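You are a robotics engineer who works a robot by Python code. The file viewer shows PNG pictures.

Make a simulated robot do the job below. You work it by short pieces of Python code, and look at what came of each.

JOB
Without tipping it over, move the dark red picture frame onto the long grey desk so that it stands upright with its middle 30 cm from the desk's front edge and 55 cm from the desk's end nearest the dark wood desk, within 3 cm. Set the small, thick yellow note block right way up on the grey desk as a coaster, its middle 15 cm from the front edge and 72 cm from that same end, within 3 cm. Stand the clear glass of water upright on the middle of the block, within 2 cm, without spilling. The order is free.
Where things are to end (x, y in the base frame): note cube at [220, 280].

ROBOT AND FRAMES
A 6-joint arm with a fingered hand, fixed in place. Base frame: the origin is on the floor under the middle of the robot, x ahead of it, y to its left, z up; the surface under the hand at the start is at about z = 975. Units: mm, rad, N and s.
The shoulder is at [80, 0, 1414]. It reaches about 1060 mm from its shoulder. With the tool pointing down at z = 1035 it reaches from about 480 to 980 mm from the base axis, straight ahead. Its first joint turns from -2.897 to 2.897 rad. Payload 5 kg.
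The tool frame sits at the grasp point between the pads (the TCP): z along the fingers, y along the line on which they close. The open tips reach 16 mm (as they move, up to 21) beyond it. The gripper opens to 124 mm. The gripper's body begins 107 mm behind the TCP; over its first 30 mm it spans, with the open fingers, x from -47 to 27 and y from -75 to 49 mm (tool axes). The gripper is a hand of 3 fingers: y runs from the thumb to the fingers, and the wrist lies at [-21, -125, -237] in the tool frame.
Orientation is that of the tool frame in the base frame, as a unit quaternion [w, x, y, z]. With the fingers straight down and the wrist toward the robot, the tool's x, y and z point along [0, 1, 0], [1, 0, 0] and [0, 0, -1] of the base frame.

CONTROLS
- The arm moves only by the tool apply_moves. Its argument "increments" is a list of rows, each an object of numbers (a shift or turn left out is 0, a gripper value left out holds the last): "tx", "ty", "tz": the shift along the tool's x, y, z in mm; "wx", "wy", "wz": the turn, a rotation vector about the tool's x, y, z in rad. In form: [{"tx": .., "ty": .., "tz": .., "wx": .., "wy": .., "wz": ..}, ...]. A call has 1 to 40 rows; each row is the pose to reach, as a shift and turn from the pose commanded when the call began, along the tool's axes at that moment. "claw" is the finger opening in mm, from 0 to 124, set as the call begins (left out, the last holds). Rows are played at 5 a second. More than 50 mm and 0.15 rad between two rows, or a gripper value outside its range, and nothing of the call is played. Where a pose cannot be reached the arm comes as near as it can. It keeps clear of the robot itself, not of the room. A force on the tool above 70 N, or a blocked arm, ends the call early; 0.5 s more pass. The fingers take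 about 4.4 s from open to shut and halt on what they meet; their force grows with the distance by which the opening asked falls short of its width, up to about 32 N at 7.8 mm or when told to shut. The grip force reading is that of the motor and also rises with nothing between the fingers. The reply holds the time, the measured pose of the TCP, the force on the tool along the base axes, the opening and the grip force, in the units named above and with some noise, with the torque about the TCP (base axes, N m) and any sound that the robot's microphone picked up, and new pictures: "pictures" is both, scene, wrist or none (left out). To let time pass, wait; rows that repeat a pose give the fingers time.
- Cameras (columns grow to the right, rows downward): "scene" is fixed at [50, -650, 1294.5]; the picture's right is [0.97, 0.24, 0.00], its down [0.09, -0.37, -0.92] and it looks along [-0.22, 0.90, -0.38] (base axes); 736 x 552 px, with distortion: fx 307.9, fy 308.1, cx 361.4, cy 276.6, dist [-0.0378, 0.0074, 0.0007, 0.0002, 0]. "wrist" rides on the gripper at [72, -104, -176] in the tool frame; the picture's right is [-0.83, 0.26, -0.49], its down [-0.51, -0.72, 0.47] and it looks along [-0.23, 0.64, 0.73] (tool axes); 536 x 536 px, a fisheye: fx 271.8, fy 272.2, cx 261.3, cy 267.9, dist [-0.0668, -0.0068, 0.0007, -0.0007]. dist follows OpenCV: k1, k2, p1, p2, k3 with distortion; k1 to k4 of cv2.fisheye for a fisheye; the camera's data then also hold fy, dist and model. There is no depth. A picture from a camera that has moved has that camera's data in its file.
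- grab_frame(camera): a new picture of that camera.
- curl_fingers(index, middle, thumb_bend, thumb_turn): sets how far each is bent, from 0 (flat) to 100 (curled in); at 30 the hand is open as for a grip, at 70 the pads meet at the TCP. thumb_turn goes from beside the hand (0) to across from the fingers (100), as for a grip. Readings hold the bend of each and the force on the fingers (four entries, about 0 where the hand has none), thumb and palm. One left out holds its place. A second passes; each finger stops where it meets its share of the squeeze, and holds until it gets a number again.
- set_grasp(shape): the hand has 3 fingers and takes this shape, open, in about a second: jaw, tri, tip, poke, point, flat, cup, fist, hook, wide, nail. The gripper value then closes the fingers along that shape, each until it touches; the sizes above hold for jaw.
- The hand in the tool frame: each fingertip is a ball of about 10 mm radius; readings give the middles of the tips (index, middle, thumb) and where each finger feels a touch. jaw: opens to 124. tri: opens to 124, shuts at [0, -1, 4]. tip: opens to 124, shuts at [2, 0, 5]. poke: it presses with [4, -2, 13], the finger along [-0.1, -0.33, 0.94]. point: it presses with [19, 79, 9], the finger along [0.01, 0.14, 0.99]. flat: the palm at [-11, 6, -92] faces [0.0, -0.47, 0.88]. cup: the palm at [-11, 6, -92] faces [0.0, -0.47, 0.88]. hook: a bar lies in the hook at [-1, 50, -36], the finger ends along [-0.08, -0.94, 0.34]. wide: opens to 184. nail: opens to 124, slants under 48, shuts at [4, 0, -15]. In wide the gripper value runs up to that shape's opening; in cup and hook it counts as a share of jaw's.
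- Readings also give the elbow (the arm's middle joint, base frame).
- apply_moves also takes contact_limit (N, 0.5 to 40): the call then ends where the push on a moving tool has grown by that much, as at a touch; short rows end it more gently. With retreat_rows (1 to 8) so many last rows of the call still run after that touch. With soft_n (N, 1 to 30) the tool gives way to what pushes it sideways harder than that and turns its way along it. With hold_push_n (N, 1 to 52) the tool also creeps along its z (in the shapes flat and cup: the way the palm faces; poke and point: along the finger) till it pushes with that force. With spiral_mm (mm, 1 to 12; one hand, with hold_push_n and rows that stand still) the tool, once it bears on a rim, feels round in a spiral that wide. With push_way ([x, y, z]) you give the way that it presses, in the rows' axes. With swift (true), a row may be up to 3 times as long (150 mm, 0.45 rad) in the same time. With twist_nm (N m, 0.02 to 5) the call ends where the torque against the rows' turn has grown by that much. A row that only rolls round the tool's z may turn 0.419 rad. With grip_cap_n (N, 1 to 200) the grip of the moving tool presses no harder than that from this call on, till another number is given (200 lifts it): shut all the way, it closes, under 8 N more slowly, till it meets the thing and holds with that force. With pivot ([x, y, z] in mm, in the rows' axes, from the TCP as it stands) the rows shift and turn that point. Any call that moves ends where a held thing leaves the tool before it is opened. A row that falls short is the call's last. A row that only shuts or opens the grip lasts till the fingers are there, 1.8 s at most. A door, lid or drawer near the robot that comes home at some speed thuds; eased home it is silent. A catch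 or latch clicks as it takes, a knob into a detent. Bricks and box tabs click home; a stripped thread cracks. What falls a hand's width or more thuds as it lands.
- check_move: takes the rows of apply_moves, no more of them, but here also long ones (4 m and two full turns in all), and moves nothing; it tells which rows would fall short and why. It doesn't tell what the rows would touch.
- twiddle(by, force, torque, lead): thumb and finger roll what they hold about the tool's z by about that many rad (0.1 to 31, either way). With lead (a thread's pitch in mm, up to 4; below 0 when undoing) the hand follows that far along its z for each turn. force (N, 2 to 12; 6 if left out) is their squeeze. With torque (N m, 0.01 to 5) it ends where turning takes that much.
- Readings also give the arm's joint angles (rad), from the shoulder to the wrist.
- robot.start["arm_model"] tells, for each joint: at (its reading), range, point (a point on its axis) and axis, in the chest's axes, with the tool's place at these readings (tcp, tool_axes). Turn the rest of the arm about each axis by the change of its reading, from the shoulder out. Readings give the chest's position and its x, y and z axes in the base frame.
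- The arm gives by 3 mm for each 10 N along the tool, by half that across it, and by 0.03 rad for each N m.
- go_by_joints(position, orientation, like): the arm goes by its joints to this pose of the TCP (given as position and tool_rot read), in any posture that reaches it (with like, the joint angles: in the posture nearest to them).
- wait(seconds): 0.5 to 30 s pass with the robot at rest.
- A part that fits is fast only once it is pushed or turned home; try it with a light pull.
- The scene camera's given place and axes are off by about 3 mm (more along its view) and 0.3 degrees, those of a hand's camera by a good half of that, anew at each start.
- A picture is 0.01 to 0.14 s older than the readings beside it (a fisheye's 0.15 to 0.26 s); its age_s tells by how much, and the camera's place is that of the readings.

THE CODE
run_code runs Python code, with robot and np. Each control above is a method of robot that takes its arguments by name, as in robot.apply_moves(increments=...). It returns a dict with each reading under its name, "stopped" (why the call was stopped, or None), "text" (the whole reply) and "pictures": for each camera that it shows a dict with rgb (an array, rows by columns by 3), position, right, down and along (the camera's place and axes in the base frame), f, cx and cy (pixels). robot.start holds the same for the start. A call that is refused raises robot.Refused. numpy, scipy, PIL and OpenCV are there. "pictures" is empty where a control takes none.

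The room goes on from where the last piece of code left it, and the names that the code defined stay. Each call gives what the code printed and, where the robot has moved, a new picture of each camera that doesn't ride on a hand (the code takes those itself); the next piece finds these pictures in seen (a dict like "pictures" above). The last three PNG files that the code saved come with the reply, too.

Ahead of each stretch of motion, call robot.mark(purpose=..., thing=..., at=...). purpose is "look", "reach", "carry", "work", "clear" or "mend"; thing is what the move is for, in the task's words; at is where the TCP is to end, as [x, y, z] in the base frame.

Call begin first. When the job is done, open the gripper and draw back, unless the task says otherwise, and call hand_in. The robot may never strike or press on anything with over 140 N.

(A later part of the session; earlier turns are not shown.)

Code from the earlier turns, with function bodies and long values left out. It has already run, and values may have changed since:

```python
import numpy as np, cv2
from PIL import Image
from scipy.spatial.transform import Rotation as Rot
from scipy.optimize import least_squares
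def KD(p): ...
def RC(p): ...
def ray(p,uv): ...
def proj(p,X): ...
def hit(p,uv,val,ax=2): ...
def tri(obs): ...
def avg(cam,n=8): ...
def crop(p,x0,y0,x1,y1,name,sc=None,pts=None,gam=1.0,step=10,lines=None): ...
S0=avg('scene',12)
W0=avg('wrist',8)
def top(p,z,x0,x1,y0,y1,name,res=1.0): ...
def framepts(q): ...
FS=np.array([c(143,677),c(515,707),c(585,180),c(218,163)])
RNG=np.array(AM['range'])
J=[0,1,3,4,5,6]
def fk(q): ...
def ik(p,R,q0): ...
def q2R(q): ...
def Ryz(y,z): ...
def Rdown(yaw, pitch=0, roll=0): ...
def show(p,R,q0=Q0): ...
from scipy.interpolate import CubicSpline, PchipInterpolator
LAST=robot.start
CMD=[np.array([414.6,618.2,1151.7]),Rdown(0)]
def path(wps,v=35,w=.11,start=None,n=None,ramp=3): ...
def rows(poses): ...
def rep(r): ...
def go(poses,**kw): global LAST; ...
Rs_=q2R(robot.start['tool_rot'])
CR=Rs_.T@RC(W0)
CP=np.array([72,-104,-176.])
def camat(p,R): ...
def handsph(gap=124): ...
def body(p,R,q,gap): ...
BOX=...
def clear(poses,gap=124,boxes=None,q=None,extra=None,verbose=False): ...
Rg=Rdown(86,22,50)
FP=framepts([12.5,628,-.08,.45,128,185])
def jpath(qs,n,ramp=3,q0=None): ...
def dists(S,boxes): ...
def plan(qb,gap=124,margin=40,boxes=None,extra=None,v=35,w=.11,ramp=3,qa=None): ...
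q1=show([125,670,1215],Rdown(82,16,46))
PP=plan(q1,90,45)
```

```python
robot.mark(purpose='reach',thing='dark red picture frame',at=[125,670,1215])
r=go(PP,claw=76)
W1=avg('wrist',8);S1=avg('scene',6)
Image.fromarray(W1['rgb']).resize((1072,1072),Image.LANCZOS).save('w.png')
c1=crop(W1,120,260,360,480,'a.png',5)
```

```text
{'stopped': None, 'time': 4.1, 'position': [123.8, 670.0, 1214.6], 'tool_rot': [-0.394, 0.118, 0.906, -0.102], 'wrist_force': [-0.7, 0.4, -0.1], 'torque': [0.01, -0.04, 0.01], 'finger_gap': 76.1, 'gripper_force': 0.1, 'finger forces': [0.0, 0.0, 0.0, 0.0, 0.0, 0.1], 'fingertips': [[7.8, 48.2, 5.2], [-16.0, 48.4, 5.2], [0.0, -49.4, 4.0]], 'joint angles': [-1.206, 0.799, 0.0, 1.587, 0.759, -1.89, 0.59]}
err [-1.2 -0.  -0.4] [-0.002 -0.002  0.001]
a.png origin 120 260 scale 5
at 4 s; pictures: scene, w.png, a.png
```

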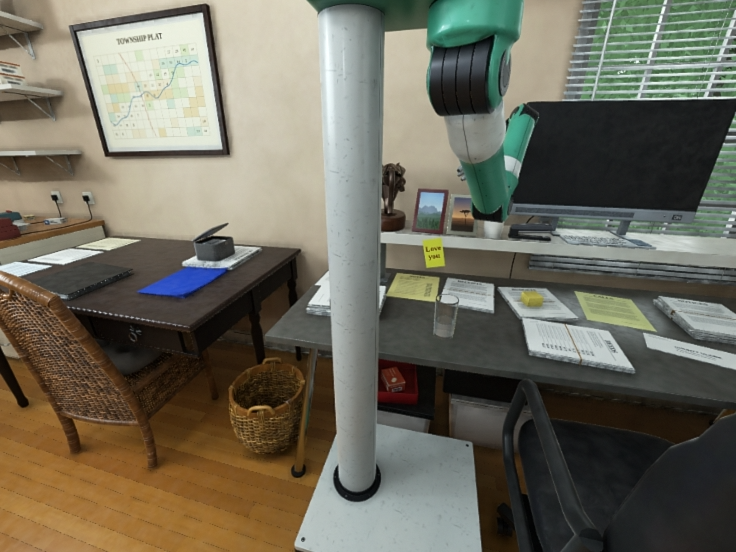

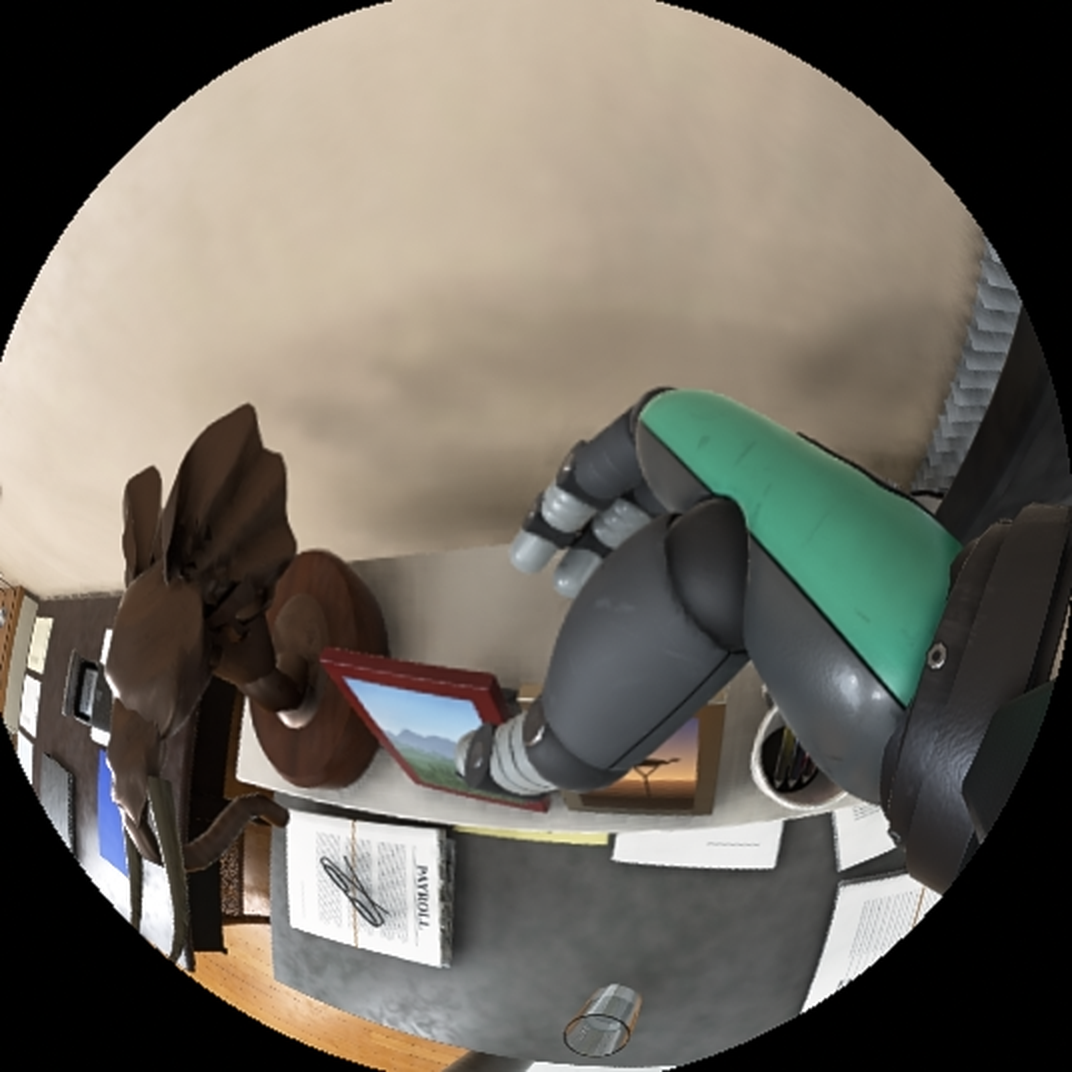

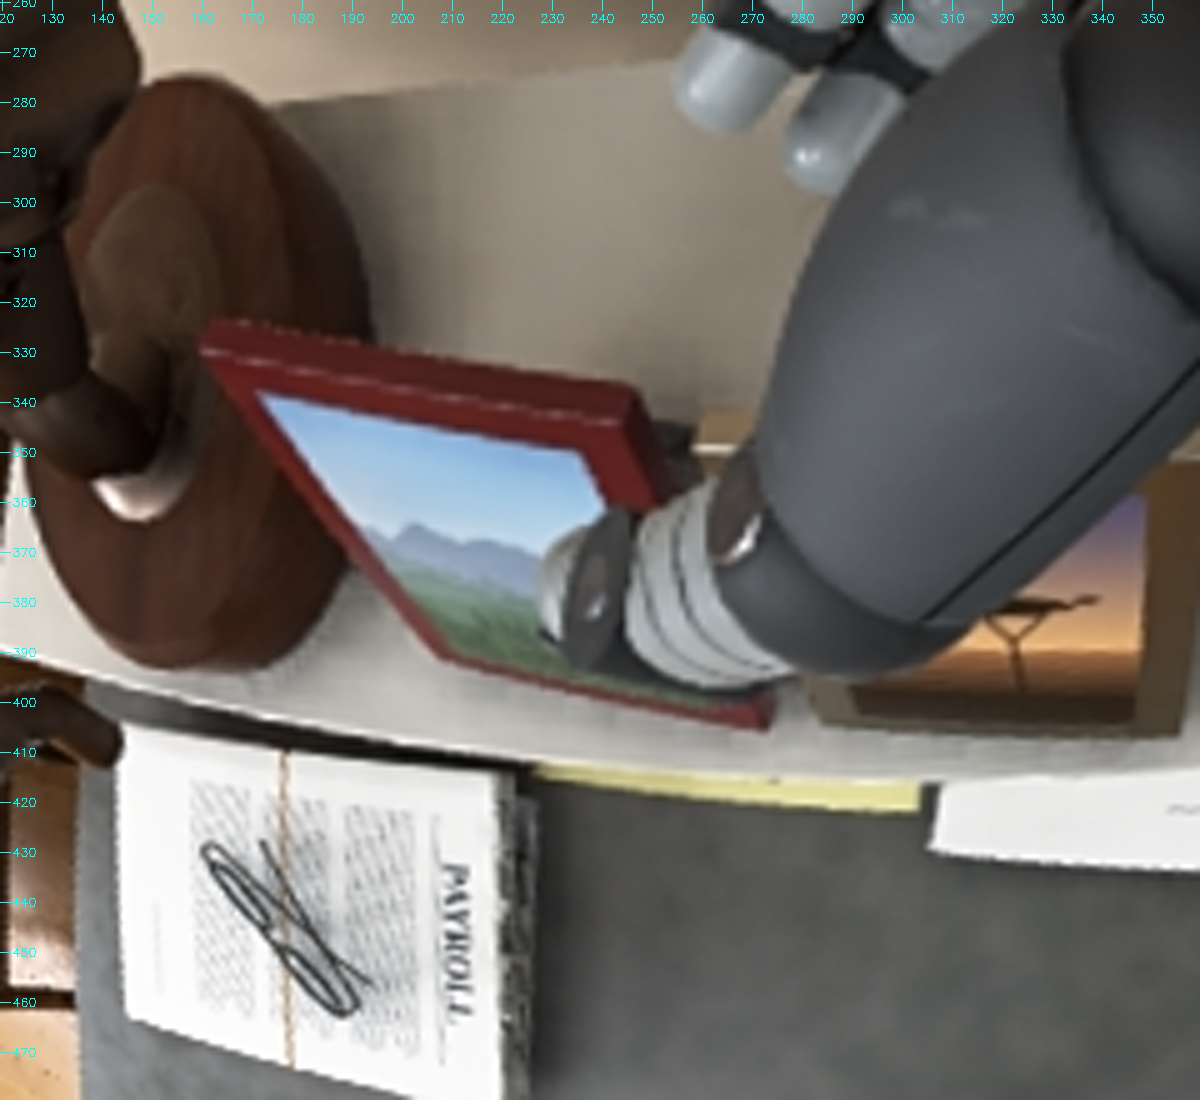

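```python
FW=np.array([c1(440,660),c1(768,730),c1(618,423),c1(200,348)])
for a,b in zip(FW,FS):print(tri([(W1,a),(S0,b)]))
print('on 975',hit(W1,FW[0],976),hit(W1,FW[1],976),'strut',hit(W1,c1(692,424),975),hit(W1,c1(655,421),975),hit(W1,c1(700,475),975))
for z in (1145,1148):print('top',[hit(W1,c1(*q),z) for q in [(200,348),(618,423)]],[hit(W1,c1(*q),z-4) for q in [(220,319),(636,386)]])
c=lambda X,Y:np.array([(X+.5)/12-.5+400,(Y+.5)/12-.5+175])
print('frame2 tl',tri([(W1,c1(694,450)),(S0,c(612,228))]))
print('shelf edge',hit(W1,c1(300,722),975),hit(W1,c1(900,783),975))
print('desk corner',tri([(W1,(136.5,490)),(S0,(264.3,334.8))]))
print('recpt corner',hit(W1,c1(930,850),715),'yellow',hit(W1,c1(920,812),699))
print('tips',proj(W1,np.array(r['fingertips'])@q2R(r['tool_rot']).T+r['position']))
c2=crop(W1,230,320,290,380,'a.png',16,gam=.6)
c3=crop(W1,260,475,340,536,'b.png',14)
top(W1,699,-600,600,50,700,'c.png',1)
```

```text
(array([-50.608, 617.423, 980.336]), array([ 0.08 ,  0.011, -0.157, -0.105]))
(array([ 71.882, 600.842, 982.952]), array([ 0.412,  0.058, -0.961, -0.386]))
(array([  81.999,  669.398, 1146.698]), array([ 0.075,  0.01 , -0.249, -0.136]))
(array([ -39.118,  687.284, 1144.721]), array([-0.131, -0.024,  0.296,  0.285]))
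on 975 [-53.257 617.505 976.   ] [ 69.2   600.789 976.   ] strut [ 37.148 708.322 975.   ] [ 23.421 709.654 975.   ] [ 41.024 689.965 975.   ]
top [array([ -38.65 ,  687.173, 1145.   ]), array([  81.189,  669.808, 1145.   ])] [array([ -36.685,  696.561, 1141.   ]), array([  83.151,  679.135, 1141.   ])]
top [array([ -36.026,  686.283, 1148.   ]), array([  82.453,  669.115, 1148.   ])] [array([ -34.122,  695.579, 1144.   ]), array([  84.375,  678.348, 1144.   ])]
frame2 tl (array([  93.745,  666.545, 1130.971]), array([-0.033, -0.004,  0.109,  0.053]))
shelf edge [-113.5    584.704  975.   ] [113.147 583.06  975.   ]
desk corner (array([-499.533,  152.508,  697.472]), array([ 0.332, -0.022, -0.205, -0.208]))
recpt corner [ 82.638 530.154 715.   ] yellow [ 73.852 550.23  699.   ]
tips [[264.134 276.925]
 [285.513 289.576]
 [239.576 381.181]]
a.png origin 230 320 scale 16
b.png origin 260 475 scale 14
at 4 s; pictures: a.png, b.png, c.png
```

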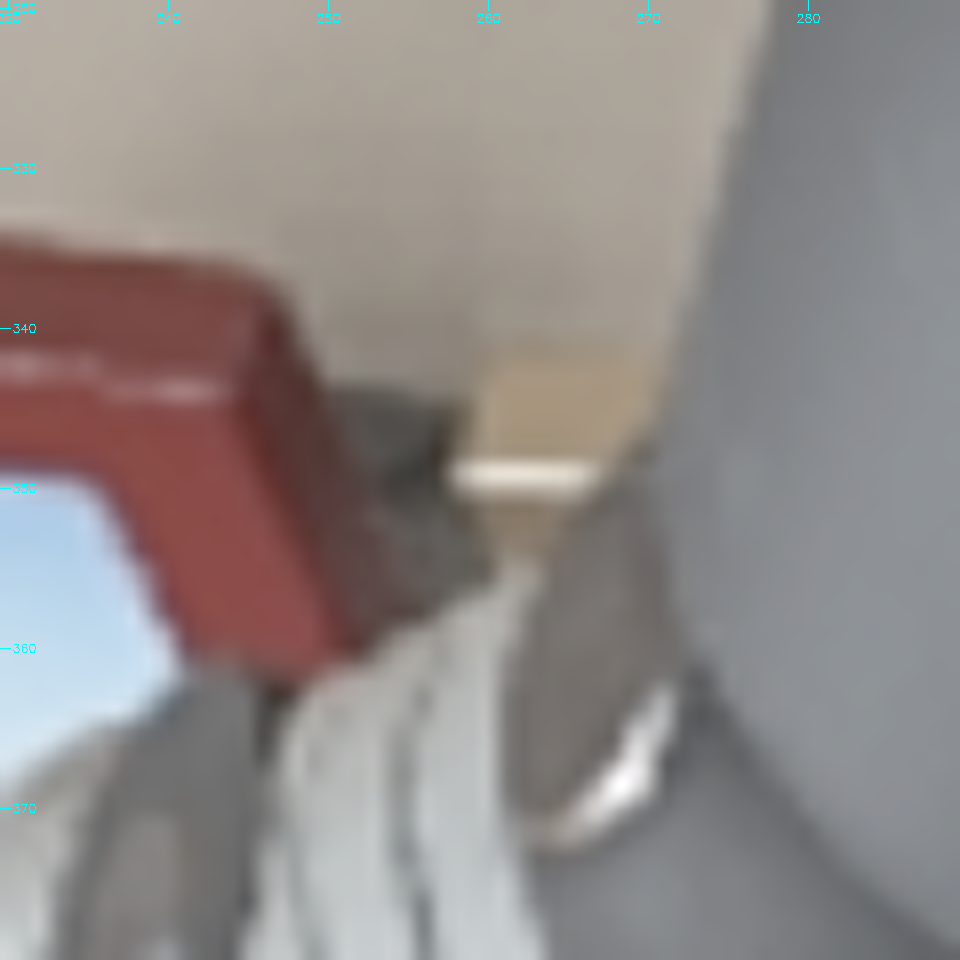

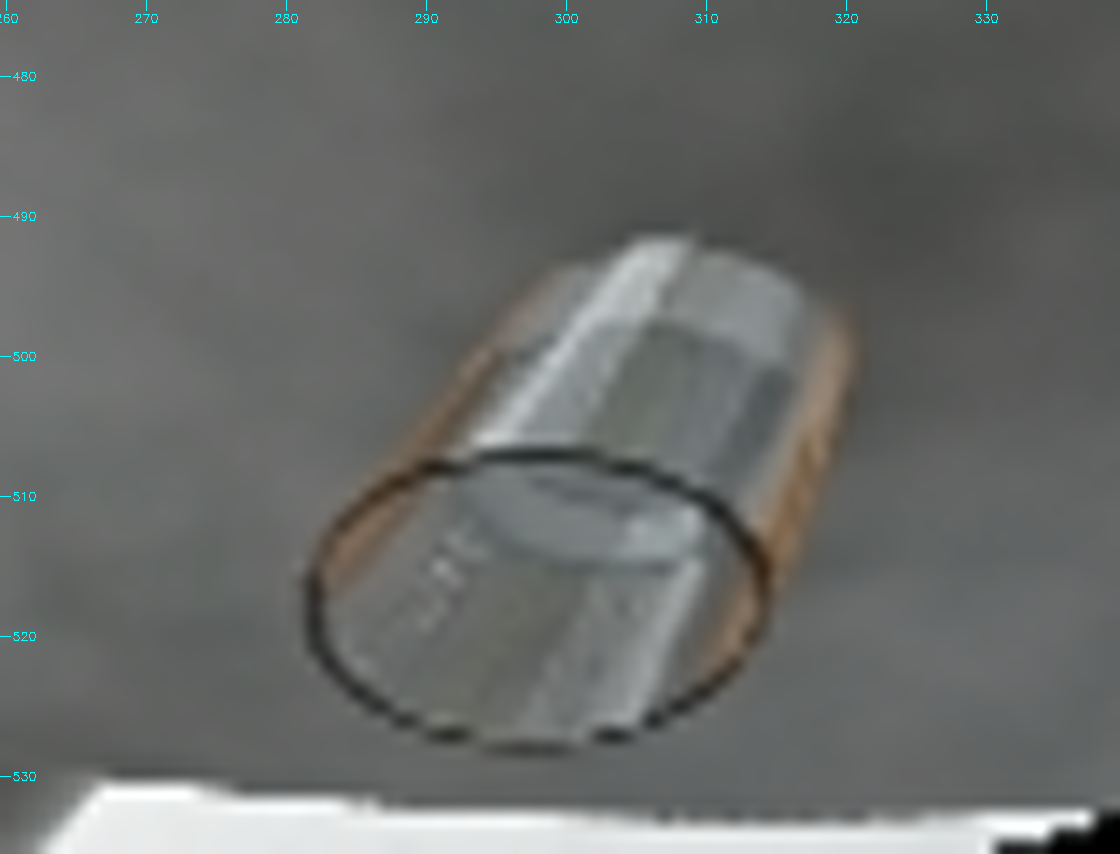

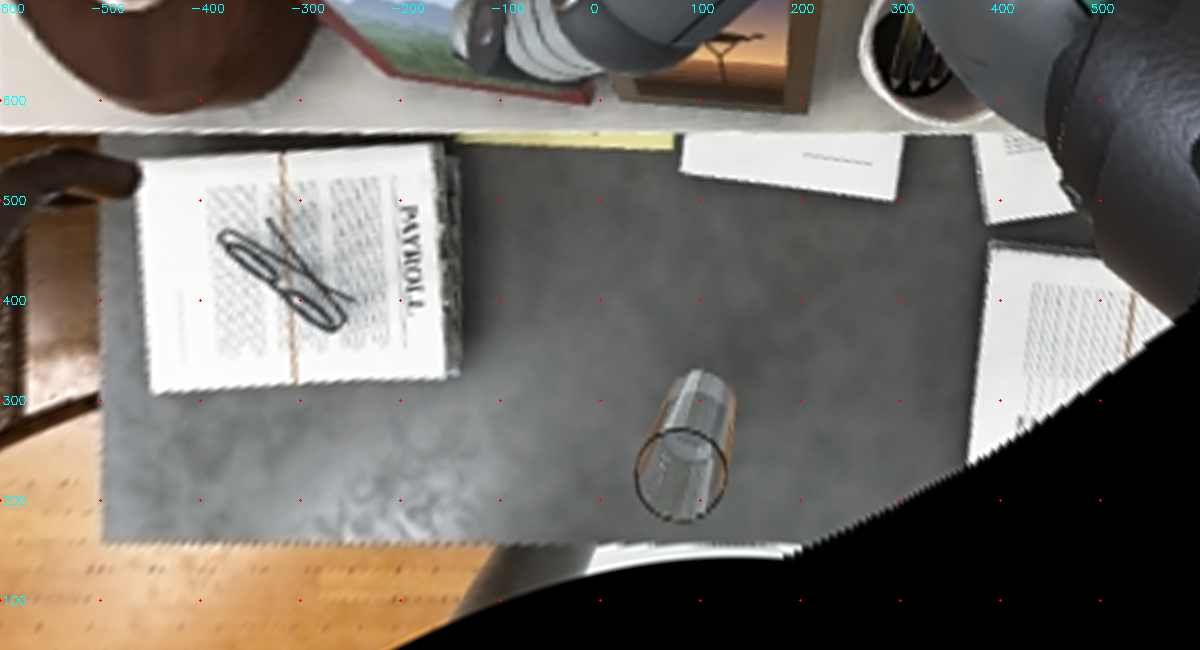

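```python
Rf=Rdown(82,23);fu,fn,fup=-Rf[:,0],Rf[:,1],-Rf[:,2]
FT=np.array([21.4,678.3,1145.5])
G=FT-24*fup+5.5*fn-4*fu;Rg=Rdown(82,23,48)
qg=show(G,Rg,q1)
H=handsph(11);S=H[:,:3]@Rg.T+G
E=np.linspace([94,670,1131],[205,668,1131],30)
print('to frame2',(np.linalg.norm(S[:,None]-E[None],axis=2)-H[:,3:]).min())
for yaw in (82,86,90):
  for d in ([0,-20,18],[3,-80,20],[10,-150,16],[25,-185,-20],[34,-198,-80],[35,-200,-277]): show(G+d,Rdown(yaw,23,48),qg)
```

```text
[  16.838  674.584 1121.259] z [-0.772 -0.155 -0.616] q [-1.374  0.657  0.     1.566  0.674 -1.767  0.678] err 0.0 elb [ 136.  279. 1110.] wr [ 198.  590. 1302.]
to frame2 20.84492144929849
[  16.838  654.584 1139.259] z [-0.772 -0.155 -0.616] q [-1.367  0.642  0.     1.655  0.688 -1.827  0.721] err 0.0 elb [ 137.  274. 1105.] wr [ 198.  570. 1320.]
[  19.838  594.584 1141.259] z [-0.772 -0.155 -0.616] q [-1.339  0.536  0.     1.864  0.724 -1.919  0.775] err 0.0 elb [ 137.  239. 1077.] wr [ 201.  510. 1322.]
[  26.838  524.584 1137.259] z [-0.772 -0.155 -0.616] q [-1.288  0.413  0.     2.076  0.778 -2.005  0.815] err 0.0 elb [ 137.  195. 1050.] wr [ 208.  440. 1318.]
[  41.838  489.584 1101.259] z [-0.772 -0.155 -0.616] q [-1.232  0.296  0.     2.135  0.792 -1.99   0.743] err 0.0 elb [ 133.  150. 1029.] wr [ 223.  405. 1282.]
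[  50.838  476.584 1041.259] z [-0.772 -0.155 -0.616] q [-1.202  0.183  0.     2.095  0.765 -1.896  0.61 ] err 0.0 elb [ 121.  107. 1013.] wr [ 232.  392. 1222.]
[ 51.838 474.584 844.259] z [-0.772 -0.155 -0.616] q [-1.198  0.023  0.     1.722  0.719 -1.501  0.247] err 0.0 elb [  98.   46. 1000.] wr [ 233.  390. 1025.]
[  16.838  654.584 1139.259] z [-0.76  -0.209 -0.616] q [-1.363  0.669  0.     1.602  0.721 -1.844  0.66 ] err 0.0 elb [ 140.  282. 1113.] wr [ 203.  582. 1320.]
[  19.838  594.584 1141.259] z [-0.76  -0.209 -0.616] q [-1.334  0.561  0.     1.817  0.759 -1.936  0.719] err 0.0 elb [ 140.  247. 1083.] wr [ 206.  522. 1322.]
[  26.838  524.584 1137.259] z [-0.76  -0.209 -0.616] q [-1.282  0.427  0.     2.036  0.818 -2.007  0.76 ] err 3.3 elb [ 139.  199. 1053.] wr [ 214.  450. 1314.]
[  41.838  489.584 1101.259] z [-0.76  -0.209 -0.616] q [-1.229  0.319  0.     2.094  0.827 -2.007  0.693] err 1.2 elb [ 136.  158. 1032.] wr [ 228.  417. 1280.]
[  50.838  476.584 1041.259] z [-0.76  -0.209 -0.616] q [-1.2    0.212  0.     2.054  0.795 -1.926  0.561] err 0.0 elb [ 126.  117. 1016.] wr [ 237.  404. 1222.]
[ 51.838 474.584 844.259] z [-0.76  -0.209 -0.616] q [-1.197  0.057  0.     1.683  0.734 -1.544  0.192] err 0.0 elb [ 103.   59. 1002.] wr [ 238.  402. 1025.]
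[  16.838  654.584 1139.259] z [-0.743 -0.261 -0.616] q [-1.36   0.697  0.     1.547  0.75  -1.862  0.598] err 0.0 elb [ 142.  290. 1121.] wr [ 208.  596. 1320.]
[  19.838  594.584 1141.259] z [-0.743 -0.261 -0.616] q [-1.332  0.586  0.     1.768  0.79  -1.955  0.662] err 0.0 elb [ 142.  255. 1090.] wr [ 211.  536. 1322.]
[  26.838  524.584 1137.259] z [-0.743 -0.261 -0.616] q [-1.277  0.441  0.     1.996  0.856 -2.007  0.706] err 7.3 elb [ 142.  204. 1055.] wr [ 219.  461. 1310.]
[  41.838  489.584 1101.259] z [-0.743 -0.261 -0.616] q [-1.225  0.332  0.     2.057  0.863 -2.007  0.638] err 5.9 elb [ 139.  162. 1034.] wr [ 234.  426. 1276.]
[  50.838  476.584 1041.259] z [-0.743 -0.261 -0.616] q [-1.202  0.241  0.     2.013  0.821 -1.955  0.512] err 0.0 elb [ 130.  128. 1020.] wr [ 242.  418. 1222.]
[ 51.838 474.584 844.259] z [-0.743 -0.261 -0.616] q [-1.198  0.09   0.     1.644  0.746 -1.585  0.138] err 0.0 elb [ 108.   71. 1004.] wr [ 243.  416. 1025.]
at 4 s; pictures: none, as the robot has not moved
```

```python
Rg=Rdown(82,23,51);G=FT-25*fup+5.5*fn-4*fu
PP=path([(G+48*fup+42*fu-2*fn,Rg),(G,Rg)],v=20)
clear(PP,58)
for p,R in PP:
    t=np.array([[8,39,5],[-16,39,5],[0,-40,4]])@R.T+p-FT;print((t@np.c_[fu,fn,fup]).round().ravel())
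robot.mark(purpose='reach',thing='dark red picture frame',at=G.round().tolist())
r=go(PP,claw=56)
W2=avg('wrist',6);S2=avg('scene',6)
c1=crop(W2,120,200,400,480,'a.png',4,step=20)
c2=crop(S2,390,140,520,250,'b.png',8)
```

```text
11 rows; ik err 0.0 max dq 0.03 q end [-1.362  0.636  0.     1.574  0.712 -1.736  0.699] {'monitor': (77, 0), 'mug': (75, 7), 'frame2': (-14, 10), 'statue': (84, 10)}
[ 91.  19.  71. 107.  21.  54.  97. -59.  57.]
[ 81.  24.  65.  97.  25.  48.  87. -54.  53.]
[ 68.  30.  57.  84.  31.  39.  74. -49.  47.]
[ 55.  35.  47.  70.  35.  29.  61. -44.  40.]
[ 42.  39.  37.  57.  39.  19.  48. -40.  31.]
[ 30.  42.  27.  45.  42.   8.  36. -37.  21.]
[ 18.  44.  16.  33.  44.  -3.  24. -35.  10.]
[  7.  45.   4.  22.  45. -15.  13. -34.  -2.]
[ -3.  45.  -9.  12.  45. -27.   3. -34. -14.]
[-10.  45. -18.   5.  45. -37.  -5. -34. -24.]
[-13.  45. -22.   2.  45. -41.  -7. -34. -28.]
{'stopped': None, 'time': 6.6, 'position': [16.0, 673.6, 1119.6], 'tool_rot': [-0.433, 0.146, 0.877, -0.151], 'wrist_force': [-0.2, -0.4, -0.8], 'torque': [0.01, 0.02, -0.02], 'finger_gap': 55.8, 'gripper_force': 0.0, 'finger forces': [0.0, 0.1, 0.0, 0.0, 0.0, 0.0], 'fingertips': [[8.4, 38.3, 5.6], [-15.2, 37.9, 4.9], [0.2, -39.2, 4.3]], 'joint angles': [-1.361, 0.635, 0.0, 1.574, 0.712, -1.738, 0.695]}
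err [-0.784 -0.597 -0.738] [-0.    -0.001  0.003]
a.png origin 120 200 scale 4
b.png origin 390 140 scale 8
at 7 s; pictures: scene, a.png, b.png
```

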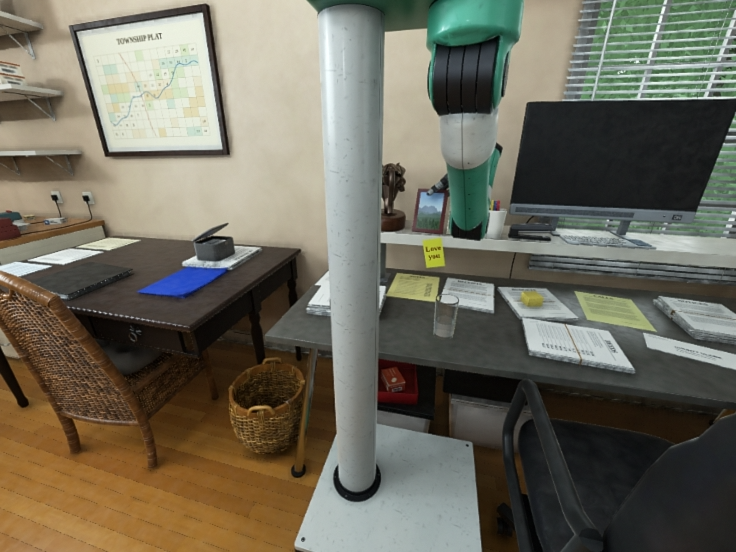

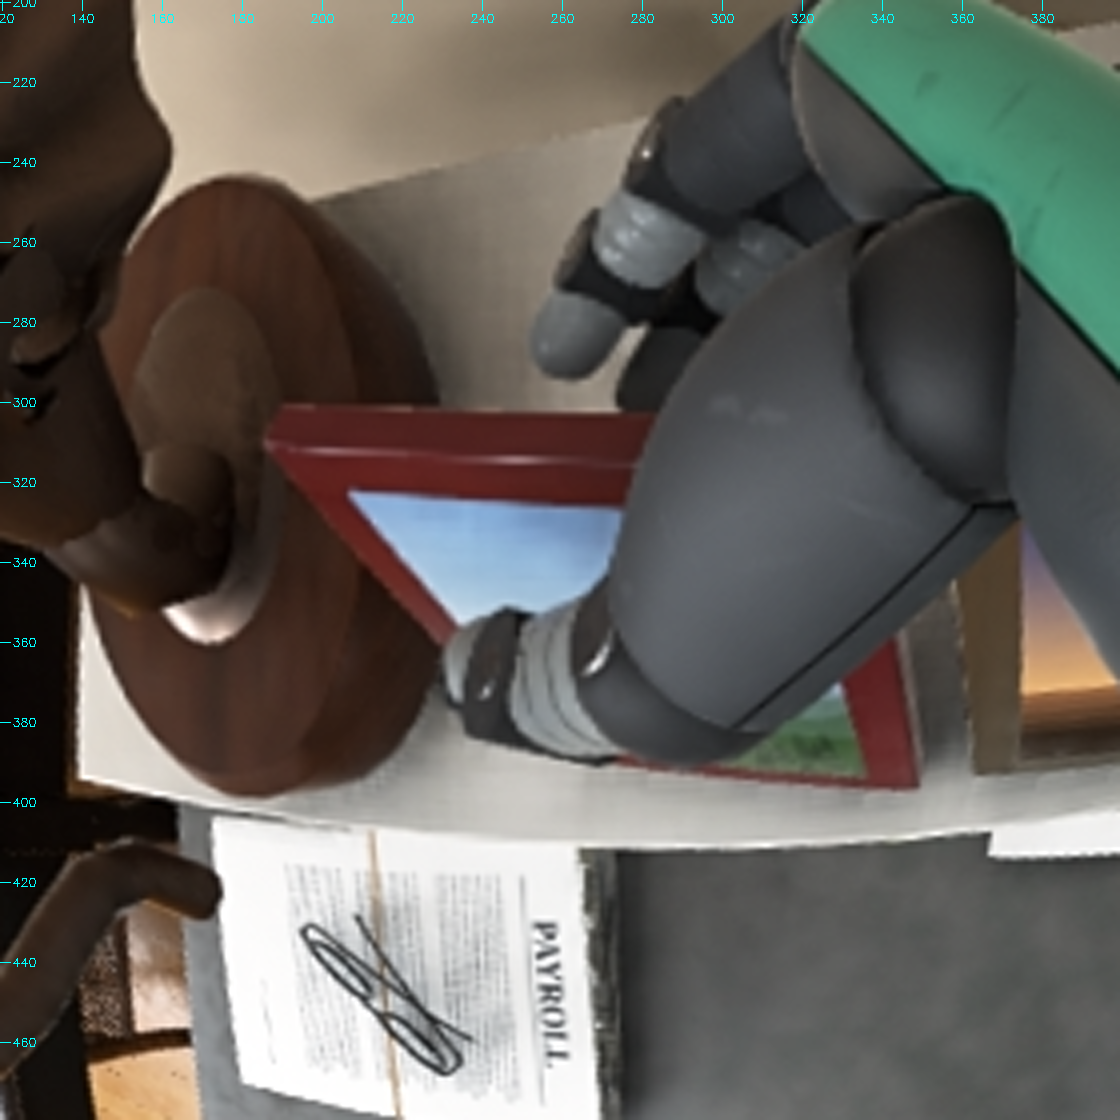

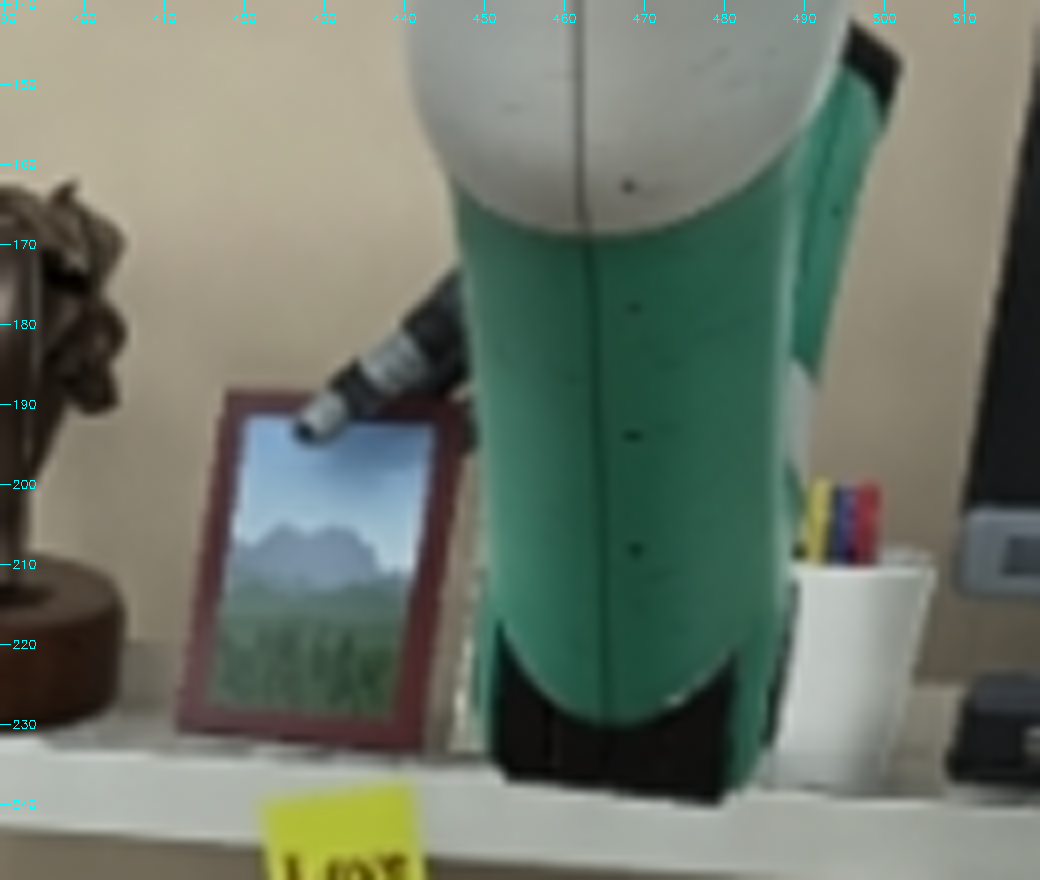

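```python
cc=lambda X,Y:np.array([(X+.5)/5-.5+120,(Y+.5)/5-.5+260])
X,e=tri([(W1,FW[3]),(S0,FS[3]),(W2,c1(263,445))]);print(X,e,(X-r['position'])@q2R(r['tool_rot']))
X2,e=tri([(W1,FW[1]),(S0,FS[1]),(W2,c1(918,788))]);print(X2,e,(X2-r['position'])@q2R(r['tool_rot']))
print('trunk tip',tri([(W1,cc(112,748)),(W2,c1(212,897))]))
print('tips',[(u-[120,200])*4 for u in proj(W2,np.array(r['fingertips'])@q2R(r['tool_rot']).T+r['position'])])
yy=((X-r['position'])@q2R(r['tool_rot']))[1]
if abs(yy+5.5)<3:
    robot.mark(purpose='reach',thing='dark red picture frame',at=G.round().tolist())
    r=go([tuple(CMD)],claw=0,grip_cap_n=18)
    W3=avg('wrist',4)
    c1=crop(W3,120,200,400,480,'a.png',4,step=20)
```

```text
[ -39.925  685.223 1144.957] [-0.928  1.401  0.067  0.276  0.421 -0.939] [55.207 -6.32  28.599]
[ 69.408 599.9   981.606] [-0.873  0.546 -1.624 -0.042  1.096 -0.455] [-158.257   -6.558   47.307]
trunk tip (array([-126.   ,  565.484, 1066.513]), array([ 0.339,  0.027, -0.245,  0.007]))
tips [array([563.28 , 342.036]), array([651.582, 393.524]), array([492.963, 677.454])]
{'stopped': None, 'time': 9.5, 'position': [16.3, 673.7, 1119.7], 'tool_rot': [-0.433, 0.146, 0.877, -0.151], 'wrist_force': [-0.6, -0.1, -0.4], 'torque': [-0.01, 0.02, -0.03], 'finger_gap': 8.5, 'gripper_force': 18.4, 'finger forces': [10.4, 5.2, 0.1, 0.1, 15.3, 0.0], 'fingertips': [[9.4, 11.1, 3.6], [-15.8, 11.9, 4.0], [0.3, -16.1, 2.6]], 'joint angles': [-1.361, 0.635, 0.0, 1.574, 0.712, -1.738, 0.696]}
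err [-0.484 -0.497 -0.638] [-0.    -0.001  0.003]
a.png origin 120 200 scale 4
at 10 s; pictures: scene, a.png
```

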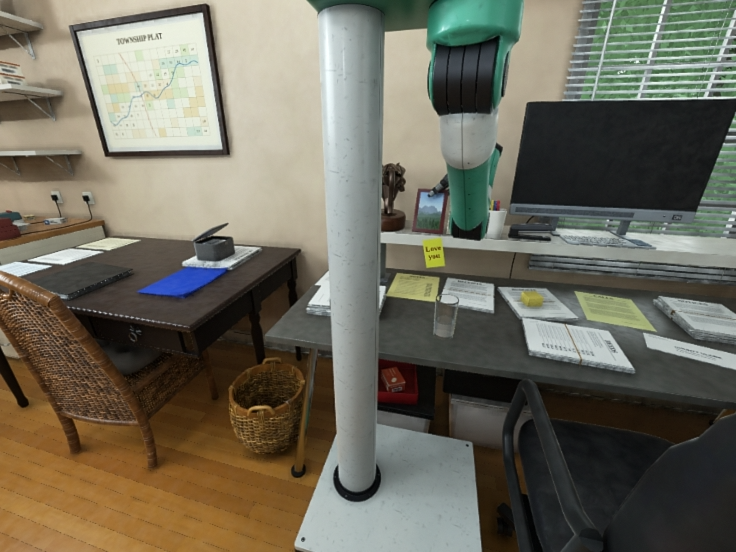

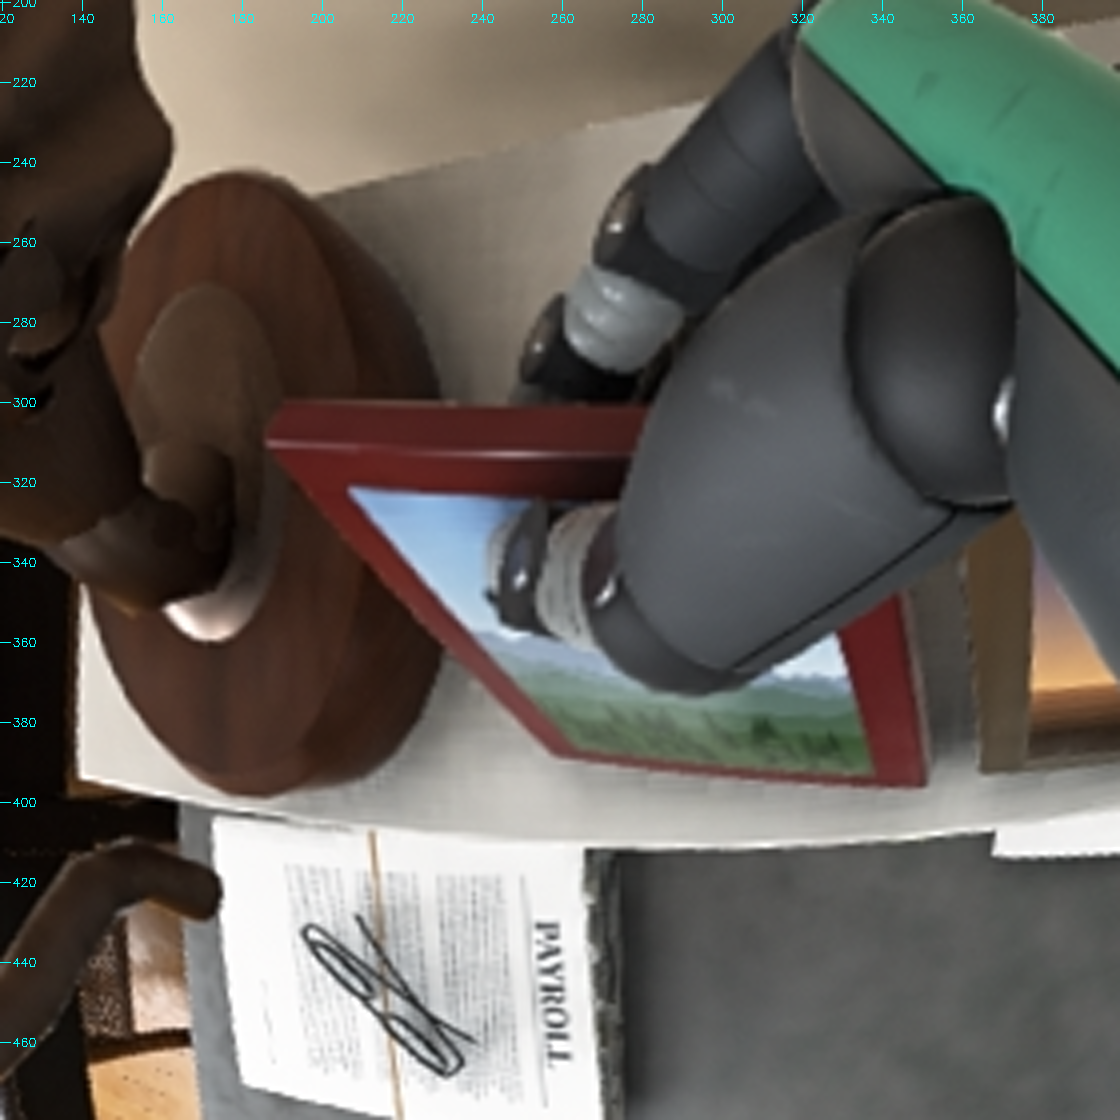

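```python
GF=G+[35,-201,-277]
PP=path([(G+[0,-3,16],Rg),(G+[-1,-30,27],Rg),(G+[0,-100,27],Rg)],v=20)
clear(PP,10)
robot.mark(purpose='carry',thing='dark red picture frame',at=GF.round().tolist())
r=go(PP)
W4=avg('wrist',4);S4=avg('scene',4)
c1=crop(W4,120,200,400,480,'a.png',4,step=20)
c2=crop(S4,390,140,520,250,'b.png',8)
```

```text
9 rows; ik err 0.0 max dq 0.07 q end [-1.32   0.488  0.     1.941  0.773 -1.919  0.829] {'mug': (81, 0), 'frame2': (-12, 0), 'statue': (83, 2)}
{'stopped': None, 'time': 11.8, 'position': [18.5, 575.4, 1146.5], 'tool_rot': [-0.432, 0.146, 0.877, -0.149], 'wrist_force': [-0.3, 0.8, -3.0], 'torque': [0.02, -0.01, 0.0], 'finger_gap': 8.0, 'gripper_force': 17.4, 'finger forces': [9.8, 6.6, 0.1, 0.0, 15.7, 0.0], 'fingertips': [[8.2, 10.6, 4.4], [-15.0, 12.5, 4.7], [0.3, -16.1, 2.6]], 'joint angles': [-1.318, 0.49, 0.0, 1.936, 0.773, -1.916, 0.82]}
err [ 1.716  1.203 -0.838] [ 0.003 -0.003  0.002]
a.png origin 120 200 scale 4
b.png origin 390 140 scale 8
at 12 s; pictures: scene, a.png, b.png
```

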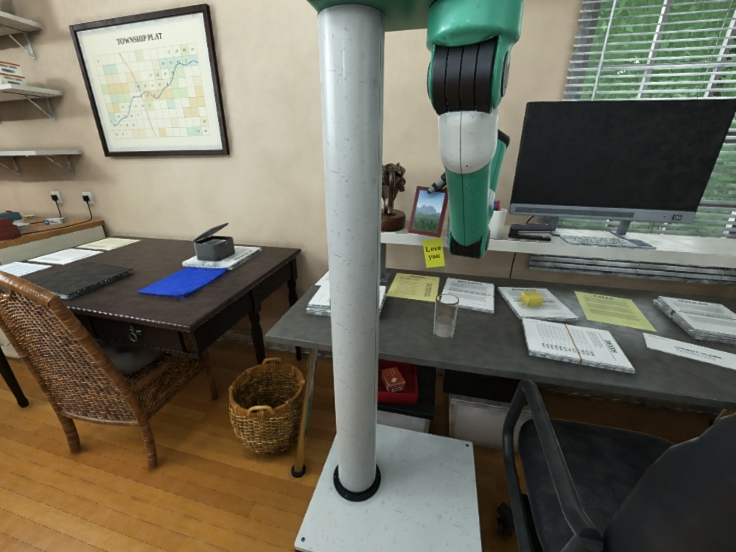

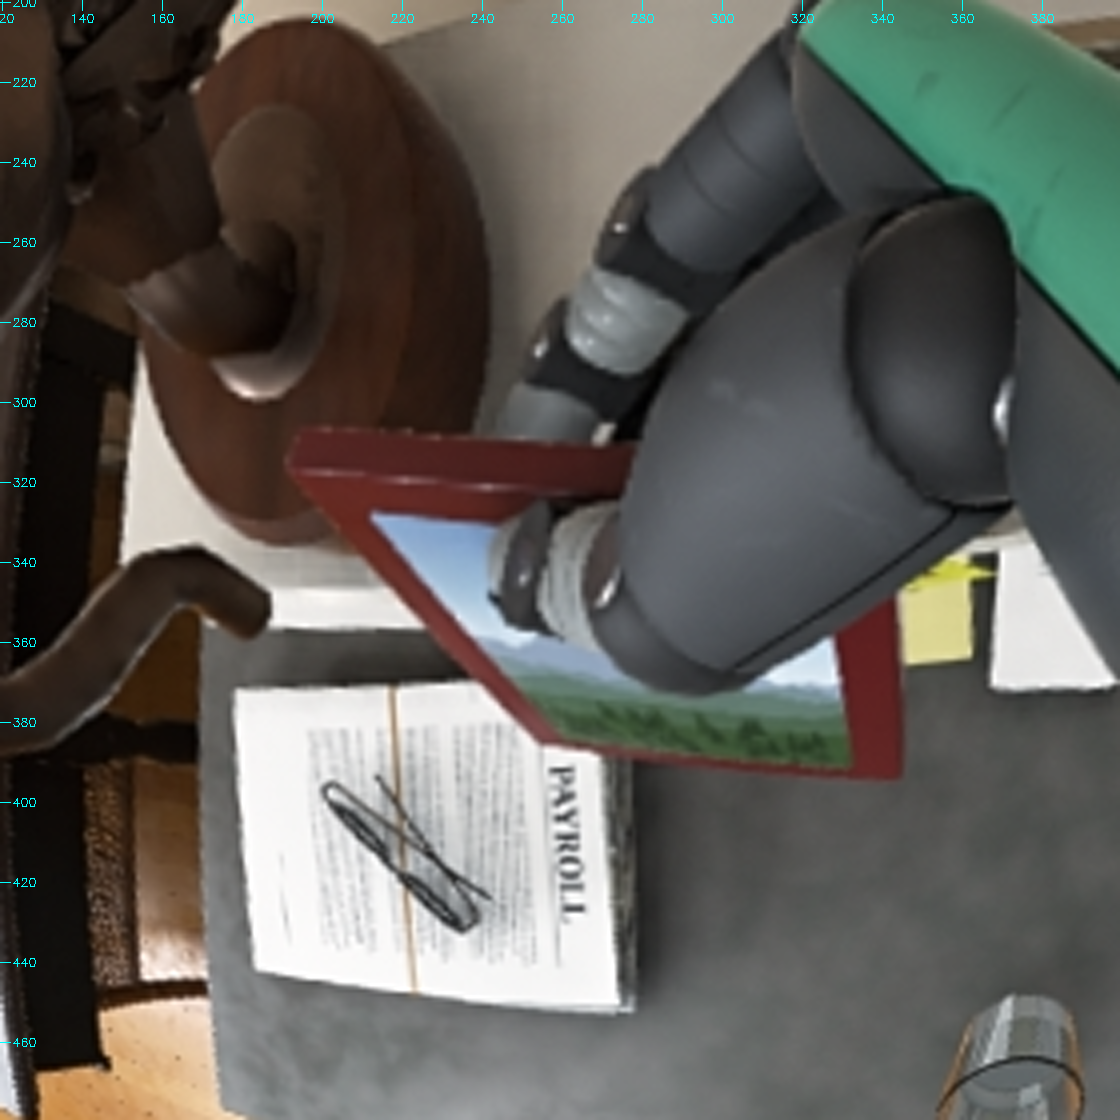

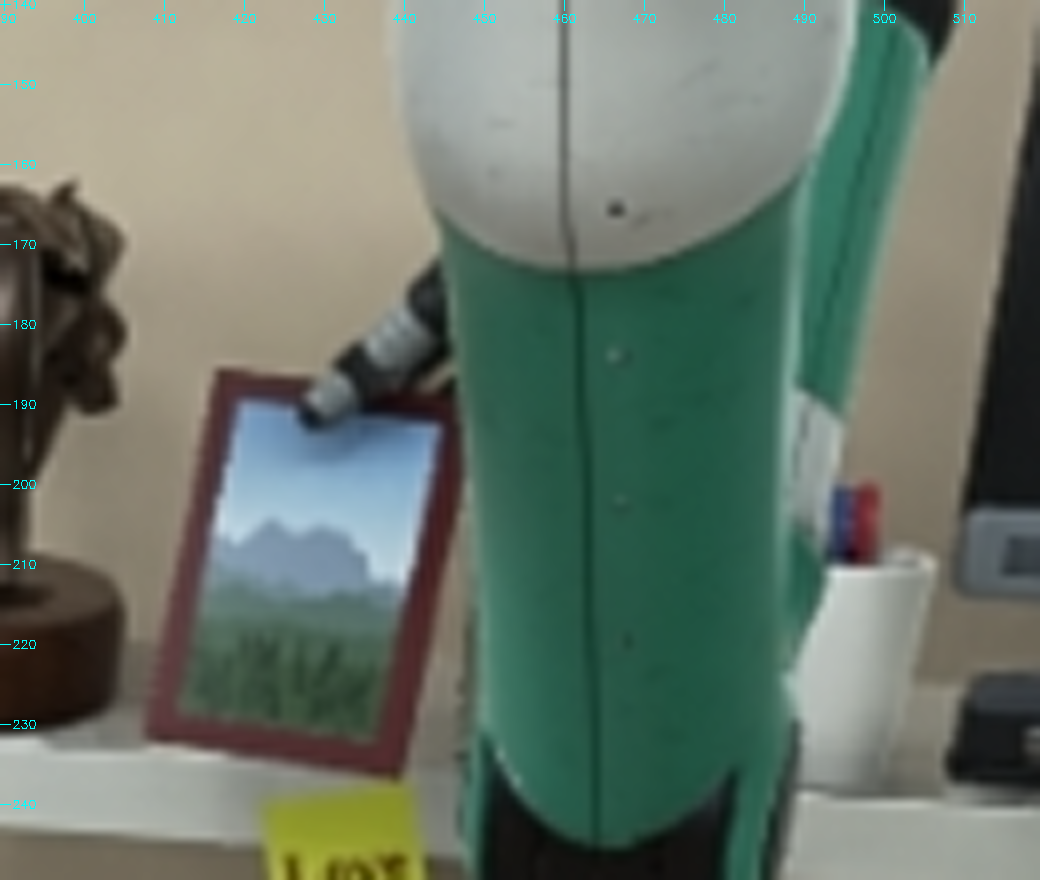

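```python
FL=np.array([[-61.5,0,-179],[61.5,0,-179],[61.5,0,0],[-61.5,0,0.]]);RF0=np.c_[fu,fn,fup]
def fitframe(obs,p0):
    def f(x):
        X=FL@(Rot.from_rotvec(x[3:]).as_matrix()@RF0).T+x[:3]
        return np.concatenate([proj(c,X[i])-uv for c,i,uv in obs])
    s=least_squares(f,np.r_[p0,0,0,0]);print('top',s.x[:3],'rot deg',np.degrees(s.x[3:]),'res',s.fun.round(1));return s.x
x4=fitframe([(W4,3,c1(286,470)),(W4,0,c1(541,742)),(W4,1,c1(900,779)),(S4,0,c2(143,737)),(S4,1,c2(403,778)),(S4,3,c2(217,367))],FT)
cs=c2
x3=fitframe([(W3,3,c1(264,444)),(W3,0,c1(553,757)),(W3,1,c1(925,786))]+[(S0,i,FS[i]) for i in range(4)],FT)
W4b=robot.grab_frame(camera='wrist');print(W4b.get('time'));W4b=W4b['pictures']['wrist']
c1=crop(W4b,120,200,400,480,'a.png',4,step=20)
```

```text
top [  23.481  571.489 1162.992] rot deg [ 3.103  3.709 -0.923] res [-0.2 -0.1 -0.2 -0.1  0.7  0.1 -0.3 -0.  -0.9  0.4  0.2  0. ]
top [  21.888  676.588 1145.248] rot deg [0.053 0.95  0.614] res [-0.3 -0.1  0.  -0.1  0.7  0.1 -0.2 -0.3 -1.2  0.5 -0.1  0.5  0.3 -0. ]
None
a.png origin 120 200 scale 4
at 12 s; pictures: a.png
```

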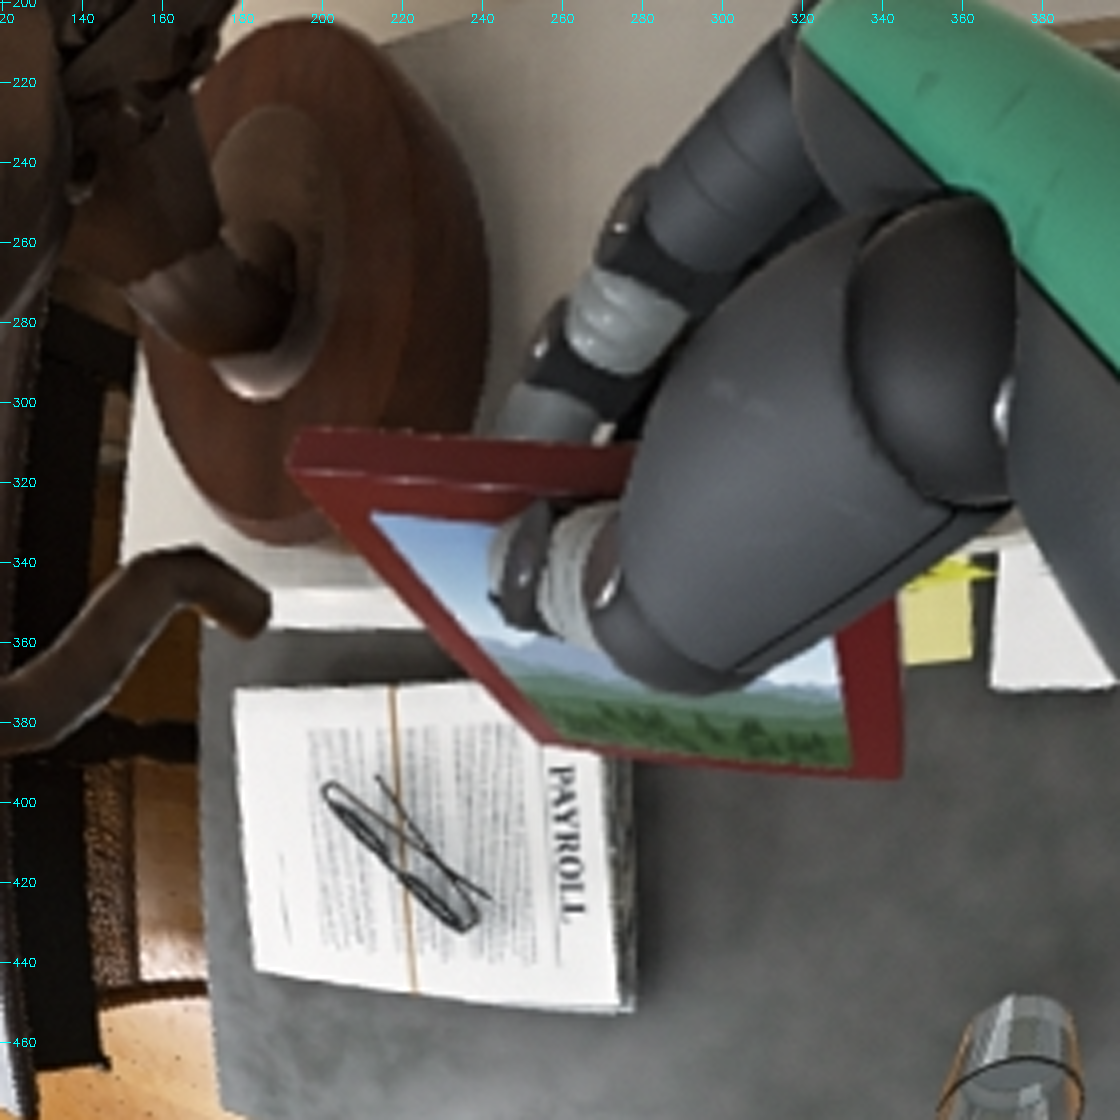

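```python
pm=np.array(r['position']);Rm=q2R(r['tool_rot'])
Rx=Rot.from_rotvec(x4[3:]).as_matrix()
Rl=Rot.from_rotvec(np.radians([0,.4,0])).as_matrix()@Rx.T@Rm   # hand attitude that levels the frame
toff=Rm.T@(x4[:3]-pm)
FTgoal=FT+[35,-201,-277.]
GF=FTgoal-Rl@toff;print(GF)
pts=np.r_[FL@RF0.T+FT,[[8,712,977],[40,708,977]]]-FT
EX=np.c_[(pts@Rx.T+x4[:3]-pm)@Rm,np.full(6,1.)]
PP=path([([26,520,1143],Rg),([44,482,1098],Rg),([GF[0],GF[1],1000],Rl),(GF+[0,0,22],Rl)],v=24)
clear(PP,10,extra=EX,verbose=True)
robot.mark(purpose='carry',thing='dark red picture frame',at=GF.round().tolist())
r=go(PP,grip_cap_n=28)
W5=avg('wrist',6);S5=avg('scene',6)
c1=crop(W5,120,200,400,480,'a.png',4,step=20)
c2=crop(S5,380,230,500,345,'b.png',9)
Image.fromarray(W5['rgb']).resize((1072,1072),Image.LANCZOS).save('w.png')
```

```text
[ 52.329 480.233 851.562]
0 [  17.  568. 1147.] [-1.315  0.477  0.     1.961  0.778 -1.927  0.833] 0.0
1 [  20.  551. 1147.] [-1.302  0.449  0.     2.01   0.792 -1.948  0.843] 0.0
2 [  23.  531. 1145.] [-1.283  0.413  0.     2.067  0.809 -1.971  0.85 ] 0.0
3 [  28.  514. 1141.] [-1.262  0.379  0.     2.112  0.826 -1.988  0.849] 0.0
4 [  35.  496. 1127.] [-1.234  0.329  0.     2.144  0.837 -1.988  0.821] 0.0
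5 [  42.  484. 1107.] [-1.209  0.276  0.     2.154  0.838 -1.972  0.776] 0.0
6 [  45.  482. 1088.] [-1.2    0.244  0.     2.138  0.826 -1.946  0.731] 0.0
7 [  48.  481. 1068.] [-1.2    0.221  0.     2.112  0.802 -1.927  0.688] 0.0
8 [  50.  481. 1046.] [-1.205  0.201  0.     2.083  0.77  -1.91   0.644] 0.0
9 [  52.  480. 1023.] [-1.211  0.182  0.     2.05   0.74  -1.887  0.602] 0.0
10 [  52.  480. 1001.] [-1.214  0.16   0.     2.018  0.719 -1.853  0.562] 0.0
11 [ 52. 480. 980.] [-1.214  0.136  0.     1.984  0.709 -1.809  0.522] 0.0
12 [ 52. 480. 958.] [-1.214  0.115  0.     1.947  0.701 -1.765  0.484] 0.0
13 [ 52. 480. 937.] [-1.214  0.097  0.     1.908  0.694 -1.721  0.447] 0.0
14 [ 52. 480. 915.] [-1.214  0.081  0.     1.865  0.69  -1.676  0.409] 0.0
15 [ 52. 480. 894.] [-1.214  0.069  0.     1.822  0.687 -1.633  0.374] 0.0
16 [ 52. 480. 879.] [-1.214  0.062  0.     1.788  0.685 -1.602  0.348] 0.0
17 [ 52. 480. 874.] [-1.214  0.06   0.     1.775  0.685 -1.59   0.339] 0.0
18 rows; ik err 0.0 max dq 0.06 q end [-1.214  0.06   0.     1.775  0.685 -1.59   0.339] {'shelf': (19, 1), 'mug': (64, 10), 'frame2': (7, 0), 'statue': (72, 0), 'note': (23, 13), 'desk': (21, 17), 'glass': (59, 11)}
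{'stopped': None, 'time': 15.9, 'position': [49.5, 479.7, 872.4], 'tool_rot': [-0.401, 0.153, 0.886, -0.173], 'wrist_force': [0.1, -0.5, -2.7], 'torque': [0.05, 0.01, -0.02], 'finger_gap': 5.9, 'gripper_force': 27.9, 'finger forces': [18.2, 9.0, 0.0, 0.1, 26.3, 0.0], 'fingertips': [[6.7, 11.0, 3.7], [-16.1, 11.0, 4.3], [0.0, -15.0, 3.3]], 'joint angles': [-1.216, 0.056, 0.0, 1.778, 0.686, -1.588, 0.342]}
err [-2.829 -0.533 -1.162] [-0.001  0.001  0.004]
a.png origin 120 200 scale 4
b.png origin 380 230 scale 9
at 16 s; pictures: scene, a.png, b.png, w.png
```

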